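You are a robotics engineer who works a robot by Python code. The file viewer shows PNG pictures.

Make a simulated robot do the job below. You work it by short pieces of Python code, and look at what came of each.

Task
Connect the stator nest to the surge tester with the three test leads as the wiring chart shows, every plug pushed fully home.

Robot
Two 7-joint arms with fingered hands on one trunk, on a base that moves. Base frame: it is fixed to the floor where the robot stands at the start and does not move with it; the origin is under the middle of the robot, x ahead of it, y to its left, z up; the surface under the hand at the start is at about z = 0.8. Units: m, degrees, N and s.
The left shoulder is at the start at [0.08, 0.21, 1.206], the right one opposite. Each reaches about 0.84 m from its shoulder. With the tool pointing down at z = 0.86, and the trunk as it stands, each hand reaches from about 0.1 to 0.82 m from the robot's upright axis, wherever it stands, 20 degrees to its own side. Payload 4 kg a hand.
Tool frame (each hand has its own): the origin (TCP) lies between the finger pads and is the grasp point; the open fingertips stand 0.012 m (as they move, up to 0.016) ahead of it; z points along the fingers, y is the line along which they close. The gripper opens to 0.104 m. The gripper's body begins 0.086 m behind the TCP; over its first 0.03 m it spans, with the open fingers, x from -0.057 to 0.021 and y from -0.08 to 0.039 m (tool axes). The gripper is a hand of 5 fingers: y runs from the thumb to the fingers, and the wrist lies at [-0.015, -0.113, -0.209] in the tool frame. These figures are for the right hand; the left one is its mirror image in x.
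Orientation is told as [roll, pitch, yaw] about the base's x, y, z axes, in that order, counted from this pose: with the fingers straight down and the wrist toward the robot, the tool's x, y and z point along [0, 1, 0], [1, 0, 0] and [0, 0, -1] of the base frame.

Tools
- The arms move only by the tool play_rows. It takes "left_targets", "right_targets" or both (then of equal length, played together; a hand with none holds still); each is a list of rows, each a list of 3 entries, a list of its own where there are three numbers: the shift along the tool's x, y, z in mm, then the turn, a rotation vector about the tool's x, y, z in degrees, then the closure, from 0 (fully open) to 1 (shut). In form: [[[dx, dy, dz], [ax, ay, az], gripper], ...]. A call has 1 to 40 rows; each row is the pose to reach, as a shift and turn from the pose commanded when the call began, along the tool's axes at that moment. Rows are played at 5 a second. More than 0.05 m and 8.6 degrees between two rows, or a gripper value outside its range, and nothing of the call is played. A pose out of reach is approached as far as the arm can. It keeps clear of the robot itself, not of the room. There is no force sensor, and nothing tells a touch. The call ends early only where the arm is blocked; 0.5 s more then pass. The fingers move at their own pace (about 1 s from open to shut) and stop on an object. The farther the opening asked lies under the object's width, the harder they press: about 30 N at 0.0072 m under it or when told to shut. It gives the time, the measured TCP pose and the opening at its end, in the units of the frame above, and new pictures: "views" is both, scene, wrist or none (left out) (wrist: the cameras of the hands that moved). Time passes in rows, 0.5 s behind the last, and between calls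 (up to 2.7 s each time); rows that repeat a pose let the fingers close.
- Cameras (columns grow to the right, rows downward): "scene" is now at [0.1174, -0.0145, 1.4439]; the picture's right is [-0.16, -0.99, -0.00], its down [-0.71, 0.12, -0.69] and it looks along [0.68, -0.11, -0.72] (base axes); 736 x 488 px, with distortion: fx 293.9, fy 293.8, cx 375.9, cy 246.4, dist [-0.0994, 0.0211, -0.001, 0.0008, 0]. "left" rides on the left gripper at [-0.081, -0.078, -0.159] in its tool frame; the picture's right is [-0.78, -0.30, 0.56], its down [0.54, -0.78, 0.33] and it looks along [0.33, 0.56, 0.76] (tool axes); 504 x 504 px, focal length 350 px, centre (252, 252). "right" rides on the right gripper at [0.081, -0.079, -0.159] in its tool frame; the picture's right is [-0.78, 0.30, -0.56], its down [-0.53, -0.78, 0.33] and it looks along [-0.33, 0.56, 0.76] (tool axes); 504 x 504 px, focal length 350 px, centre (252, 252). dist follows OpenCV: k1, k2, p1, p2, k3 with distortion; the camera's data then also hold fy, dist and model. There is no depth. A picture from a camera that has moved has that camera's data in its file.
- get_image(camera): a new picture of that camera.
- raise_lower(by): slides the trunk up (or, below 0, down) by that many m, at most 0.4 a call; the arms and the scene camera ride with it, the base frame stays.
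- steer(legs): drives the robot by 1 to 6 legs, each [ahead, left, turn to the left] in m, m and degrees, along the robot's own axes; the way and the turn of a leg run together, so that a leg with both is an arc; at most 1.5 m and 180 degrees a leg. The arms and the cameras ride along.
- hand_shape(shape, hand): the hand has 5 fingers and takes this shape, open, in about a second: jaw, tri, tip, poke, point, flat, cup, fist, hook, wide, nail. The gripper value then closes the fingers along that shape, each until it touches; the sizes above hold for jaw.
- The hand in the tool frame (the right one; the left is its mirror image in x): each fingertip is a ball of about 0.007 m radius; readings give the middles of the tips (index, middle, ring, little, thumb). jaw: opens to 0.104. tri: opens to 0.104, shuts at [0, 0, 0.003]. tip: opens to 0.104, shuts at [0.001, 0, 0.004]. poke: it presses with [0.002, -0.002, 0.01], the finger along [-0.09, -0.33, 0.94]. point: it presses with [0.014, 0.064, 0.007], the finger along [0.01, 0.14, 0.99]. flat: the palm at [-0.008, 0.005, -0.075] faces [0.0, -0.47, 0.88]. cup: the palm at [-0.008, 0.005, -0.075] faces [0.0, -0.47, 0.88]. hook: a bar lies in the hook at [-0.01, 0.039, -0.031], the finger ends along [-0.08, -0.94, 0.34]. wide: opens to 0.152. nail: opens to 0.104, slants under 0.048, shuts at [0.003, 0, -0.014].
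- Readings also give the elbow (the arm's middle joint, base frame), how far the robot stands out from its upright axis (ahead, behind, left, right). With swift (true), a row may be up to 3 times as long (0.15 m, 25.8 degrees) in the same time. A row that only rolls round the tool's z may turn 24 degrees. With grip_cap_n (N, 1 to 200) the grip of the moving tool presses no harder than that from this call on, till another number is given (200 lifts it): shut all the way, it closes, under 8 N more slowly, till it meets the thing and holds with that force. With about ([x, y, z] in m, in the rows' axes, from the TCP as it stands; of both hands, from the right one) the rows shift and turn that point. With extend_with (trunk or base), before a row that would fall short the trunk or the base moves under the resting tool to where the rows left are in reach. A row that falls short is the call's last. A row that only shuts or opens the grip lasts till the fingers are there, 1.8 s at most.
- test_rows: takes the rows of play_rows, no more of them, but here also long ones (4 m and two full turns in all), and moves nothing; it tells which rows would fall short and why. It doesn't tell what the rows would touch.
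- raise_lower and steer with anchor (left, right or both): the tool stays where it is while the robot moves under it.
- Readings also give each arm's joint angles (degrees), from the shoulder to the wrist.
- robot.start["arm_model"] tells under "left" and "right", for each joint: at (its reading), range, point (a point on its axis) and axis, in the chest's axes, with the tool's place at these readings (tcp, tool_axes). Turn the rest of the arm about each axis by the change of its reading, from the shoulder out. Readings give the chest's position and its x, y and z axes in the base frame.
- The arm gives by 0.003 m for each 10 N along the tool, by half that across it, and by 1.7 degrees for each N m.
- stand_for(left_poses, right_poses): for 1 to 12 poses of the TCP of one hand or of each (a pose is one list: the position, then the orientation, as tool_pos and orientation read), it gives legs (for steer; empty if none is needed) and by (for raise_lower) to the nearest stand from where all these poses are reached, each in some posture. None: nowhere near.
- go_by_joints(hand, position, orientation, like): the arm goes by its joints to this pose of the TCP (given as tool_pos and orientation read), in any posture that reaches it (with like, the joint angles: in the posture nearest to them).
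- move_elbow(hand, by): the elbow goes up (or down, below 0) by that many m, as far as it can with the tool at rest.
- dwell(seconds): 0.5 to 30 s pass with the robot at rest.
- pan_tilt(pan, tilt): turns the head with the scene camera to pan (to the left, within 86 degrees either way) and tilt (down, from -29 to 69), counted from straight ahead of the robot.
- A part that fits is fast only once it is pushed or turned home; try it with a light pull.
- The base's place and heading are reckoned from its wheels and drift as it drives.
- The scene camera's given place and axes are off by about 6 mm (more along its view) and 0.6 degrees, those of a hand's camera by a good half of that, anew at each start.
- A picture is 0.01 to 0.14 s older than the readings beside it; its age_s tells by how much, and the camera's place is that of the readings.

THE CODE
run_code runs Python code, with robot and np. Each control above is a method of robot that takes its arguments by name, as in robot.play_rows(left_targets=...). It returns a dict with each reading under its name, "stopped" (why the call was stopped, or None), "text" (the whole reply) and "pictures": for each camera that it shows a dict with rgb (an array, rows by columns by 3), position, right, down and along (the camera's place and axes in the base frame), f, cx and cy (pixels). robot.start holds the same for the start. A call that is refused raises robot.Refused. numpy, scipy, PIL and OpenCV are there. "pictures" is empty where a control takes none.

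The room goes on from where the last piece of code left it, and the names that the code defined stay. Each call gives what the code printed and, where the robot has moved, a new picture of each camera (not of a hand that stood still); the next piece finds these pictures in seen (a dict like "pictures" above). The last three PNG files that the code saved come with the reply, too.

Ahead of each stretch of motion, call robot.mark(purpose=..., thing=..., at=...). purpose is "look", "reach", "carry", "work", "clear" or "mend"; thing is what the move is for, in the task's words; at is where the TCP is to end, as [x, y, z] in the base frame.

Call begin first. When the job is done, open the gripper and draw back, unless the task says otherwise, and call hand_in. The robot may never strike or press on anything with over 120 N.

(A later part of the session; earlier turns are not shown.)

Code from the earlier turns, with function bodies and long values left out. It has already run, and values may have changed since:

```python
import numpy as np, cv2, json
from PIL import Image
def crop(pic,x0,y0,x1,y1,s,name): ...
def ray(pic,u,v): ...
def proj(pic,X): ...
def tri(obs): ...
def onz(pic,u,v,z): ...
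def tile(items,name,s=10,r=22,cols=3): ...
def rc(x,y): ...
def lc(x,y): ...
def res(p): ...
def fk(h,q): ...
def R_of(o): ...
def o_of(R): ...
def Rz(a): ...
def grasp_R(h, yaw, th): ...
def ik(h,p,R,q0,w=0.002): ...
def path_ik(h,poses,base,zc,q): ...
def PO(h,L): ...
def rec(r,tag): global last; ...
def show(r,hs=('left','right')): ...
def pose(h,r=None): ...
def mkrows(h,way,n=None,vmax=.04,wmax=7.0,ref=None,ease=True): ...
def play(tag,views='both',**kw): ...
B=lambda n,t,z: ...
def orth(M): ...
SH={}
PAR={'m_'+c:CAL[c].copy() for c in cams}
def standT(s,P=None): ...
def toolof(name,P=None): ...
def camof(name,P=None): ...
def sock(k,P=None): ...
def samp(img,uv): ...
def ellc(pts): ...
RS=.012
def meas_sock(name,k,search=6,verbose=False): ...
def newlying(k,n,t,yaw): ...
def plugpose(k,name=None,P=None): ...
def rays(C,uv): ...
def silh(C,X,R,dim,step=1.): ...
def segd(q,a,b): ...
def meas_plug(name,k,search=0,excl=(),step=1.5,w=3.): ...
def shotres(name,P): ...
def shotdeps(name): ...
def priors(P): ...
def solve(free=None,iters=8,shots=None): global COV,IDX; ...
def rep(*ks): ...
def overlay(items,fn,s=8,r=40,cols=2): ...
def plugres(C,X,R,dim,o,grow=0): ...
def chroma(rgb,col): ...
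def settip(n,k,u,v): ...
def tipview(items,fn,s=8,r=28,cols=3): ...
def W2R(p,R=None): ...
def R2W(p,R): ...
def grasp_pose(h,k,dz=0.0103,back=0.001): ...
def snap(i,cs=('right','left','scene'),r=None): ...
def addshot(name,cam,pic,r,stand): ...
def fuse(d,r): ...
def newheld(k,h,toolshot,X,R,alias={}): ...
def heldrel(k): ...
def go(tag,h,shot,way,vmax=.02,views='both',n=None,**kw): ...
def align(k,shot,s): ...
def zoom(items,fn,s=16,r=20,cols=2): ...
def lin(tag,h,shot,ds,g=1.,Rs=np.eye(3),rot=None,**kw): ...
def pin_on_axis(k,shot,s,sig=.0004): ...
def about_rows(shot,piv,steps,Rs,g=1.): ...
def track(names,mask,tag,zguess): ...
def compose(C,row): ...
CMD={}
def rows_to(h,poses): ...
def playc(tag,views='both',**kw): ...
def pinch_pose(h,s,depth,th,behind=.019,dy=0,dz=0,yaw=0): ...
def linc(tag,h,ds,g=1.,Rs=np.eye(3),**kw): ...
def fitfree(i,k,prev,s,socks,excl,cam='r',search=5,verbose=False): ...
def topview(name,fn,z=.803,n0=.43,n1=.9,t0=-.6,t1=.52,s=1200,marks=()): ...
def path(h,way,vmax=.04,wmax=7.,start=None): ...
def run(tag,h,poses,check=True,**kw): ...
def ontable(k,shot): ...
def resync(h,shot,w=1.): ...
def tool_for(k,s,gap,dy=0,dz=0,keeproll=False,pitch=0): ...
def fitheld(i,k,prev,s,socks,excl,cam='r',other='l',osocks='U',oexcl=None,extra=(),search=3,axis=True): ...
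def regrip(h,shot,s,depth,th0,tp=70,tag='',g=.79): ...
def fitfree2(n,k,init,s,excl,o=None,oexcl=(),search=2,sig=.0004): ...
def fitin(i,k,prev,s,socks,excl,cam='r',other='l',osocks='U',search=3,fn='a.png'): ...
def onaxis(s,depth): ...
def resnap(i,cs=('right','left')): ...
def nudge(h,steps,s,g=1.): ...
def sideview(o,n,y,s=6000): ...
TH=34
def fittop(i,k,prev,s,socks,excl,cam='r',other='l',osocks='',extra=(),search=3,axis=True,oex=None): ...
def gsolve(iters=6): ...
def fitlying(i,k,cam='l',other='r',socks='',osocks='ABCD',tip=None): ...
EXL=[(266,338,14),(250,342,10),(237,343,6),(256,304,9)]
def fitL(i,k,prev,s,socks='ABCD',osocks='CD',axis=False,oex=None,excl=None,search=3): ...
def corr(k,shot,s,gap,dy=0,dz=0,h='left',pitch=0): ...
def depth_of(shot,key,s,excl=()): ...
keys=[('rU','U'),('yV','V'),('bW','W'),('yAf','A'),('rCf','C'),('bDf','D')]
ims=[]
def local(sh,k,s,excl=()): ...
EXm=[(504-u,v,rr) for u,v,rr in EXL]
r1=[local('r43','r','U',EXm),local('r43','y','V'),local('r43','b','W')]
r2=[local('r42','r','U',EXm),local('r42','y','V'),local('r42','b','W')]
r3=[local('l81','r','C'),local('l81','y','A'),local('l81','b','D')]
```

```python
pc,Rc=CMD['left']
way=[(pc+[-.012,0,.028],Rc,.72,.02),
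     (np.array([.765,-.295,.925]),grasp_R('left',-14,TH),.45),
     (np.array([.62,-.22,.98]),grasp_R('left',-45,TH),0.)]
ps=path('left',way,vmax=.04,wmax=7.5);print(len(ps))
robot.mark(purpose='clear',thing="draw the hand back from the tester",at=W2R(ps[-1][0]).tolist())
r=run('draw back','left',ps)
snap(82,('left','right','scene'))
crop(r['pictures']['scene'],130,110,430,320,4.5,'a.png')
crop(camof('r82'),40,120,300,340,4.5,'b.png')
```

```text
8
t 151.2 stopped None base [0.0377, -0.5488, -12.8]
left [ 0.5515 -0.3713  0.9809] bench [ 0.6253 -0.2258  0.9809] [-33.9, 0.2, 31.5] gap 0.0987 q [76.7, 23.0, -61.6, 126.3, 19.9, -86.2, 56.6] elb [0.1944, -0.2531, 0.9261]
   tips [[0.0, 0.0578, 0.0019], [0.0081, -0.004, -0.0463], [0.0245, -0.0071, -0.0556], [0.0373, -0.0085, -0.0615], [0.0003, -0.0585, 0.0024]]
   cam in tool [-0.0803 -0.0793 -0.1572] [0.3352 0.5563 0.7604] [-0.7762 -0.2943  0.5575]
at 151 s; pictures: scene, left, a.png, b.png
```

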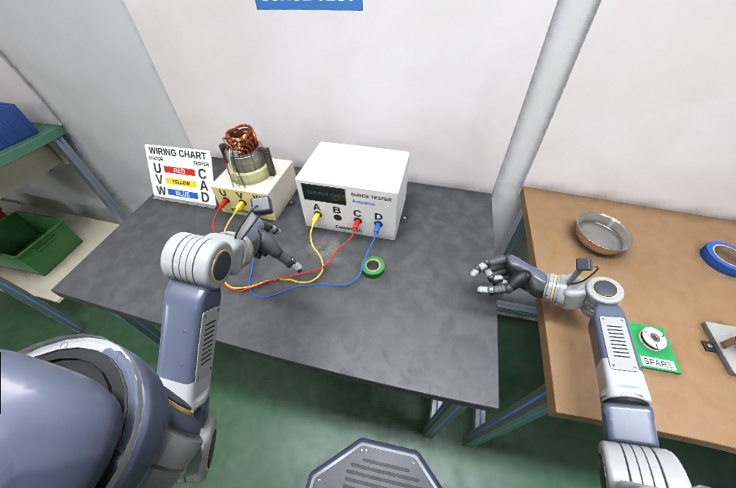

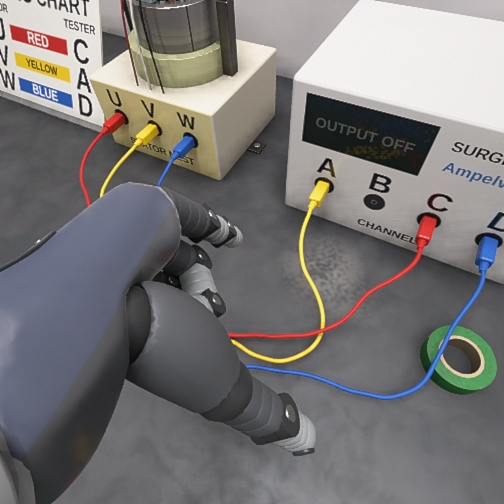

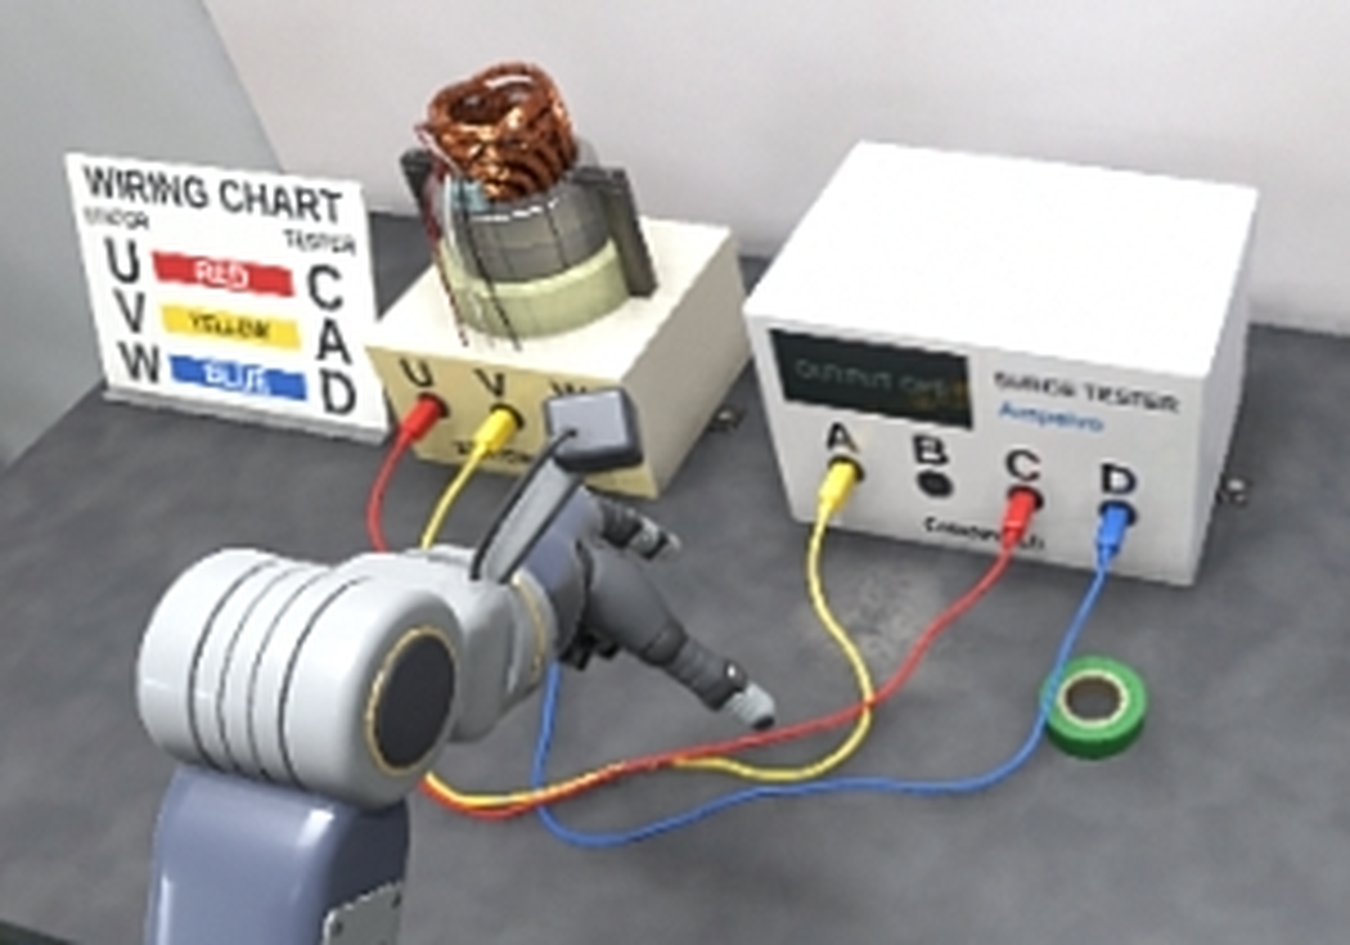

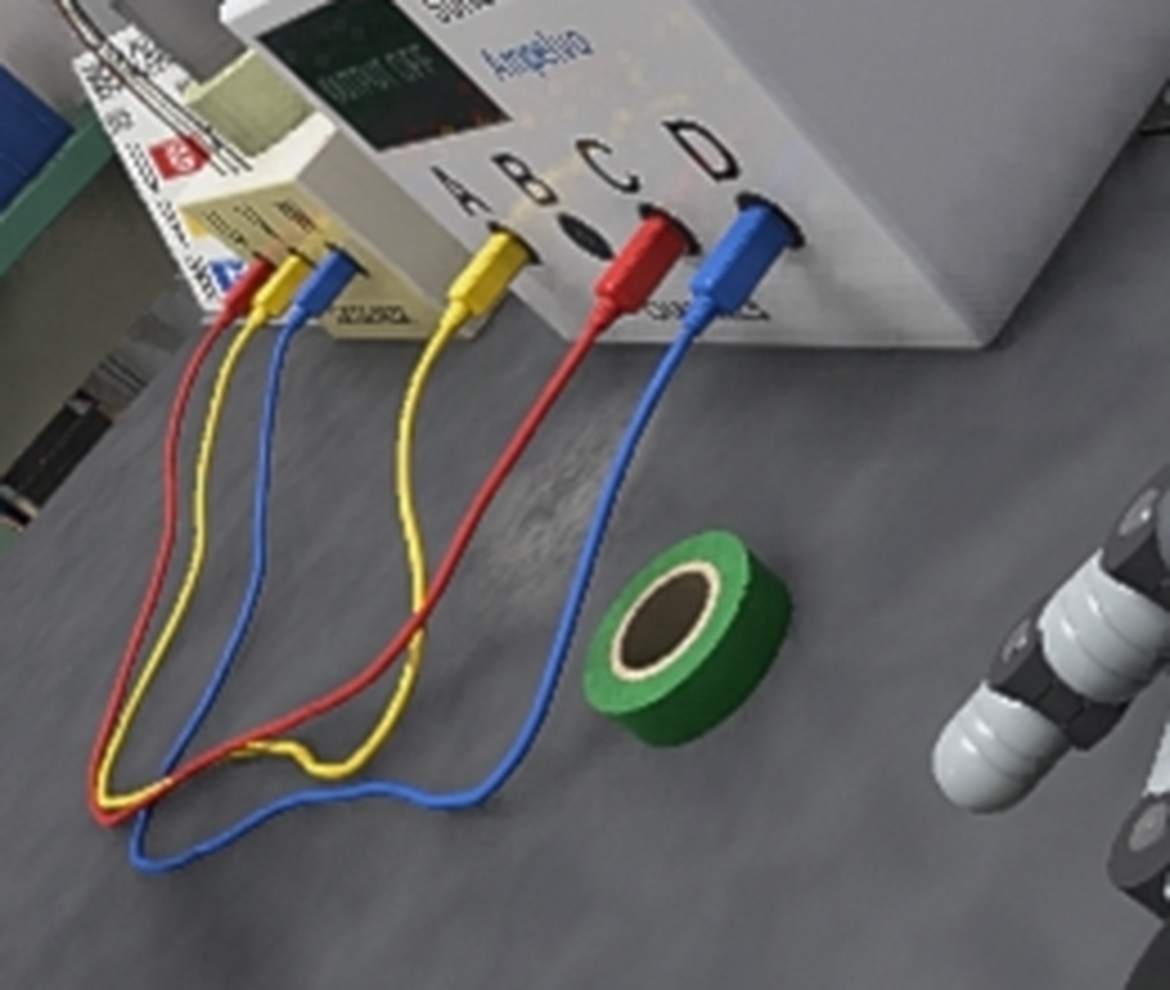

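```python
meas_sock('r82','B',search=2,verbose=True);solve(free={'n_r82'},shots=['r82'],iters=3)
for k,s in keys: depth_of('r82',k+'r82',s)
```

```text
r82 B [170.22 172.84] off [-0.52  0.98] grow -0.17 rms 0.06 48
r82 U depth 14.9 lateral 3.4 n 9 rms 0.07
r82 V depth 13.9 lateral 5.9 n 21 rms 0.48
r82 W depth 15.0 lateral 4.3 n 23 rms 0.13
r82 A depth 14.3 lateral 2.0 n 28 rms 0.27
r82 C depth 14.3 lateral 1.9 n 34 rms 0.37
r82 D depth 14.0 lateral 1.2 n 37 rms 0.32
at 151 s; pictures: none, as the robot has not moved
```

Request:
hand_in()

```text
Handed in.
```

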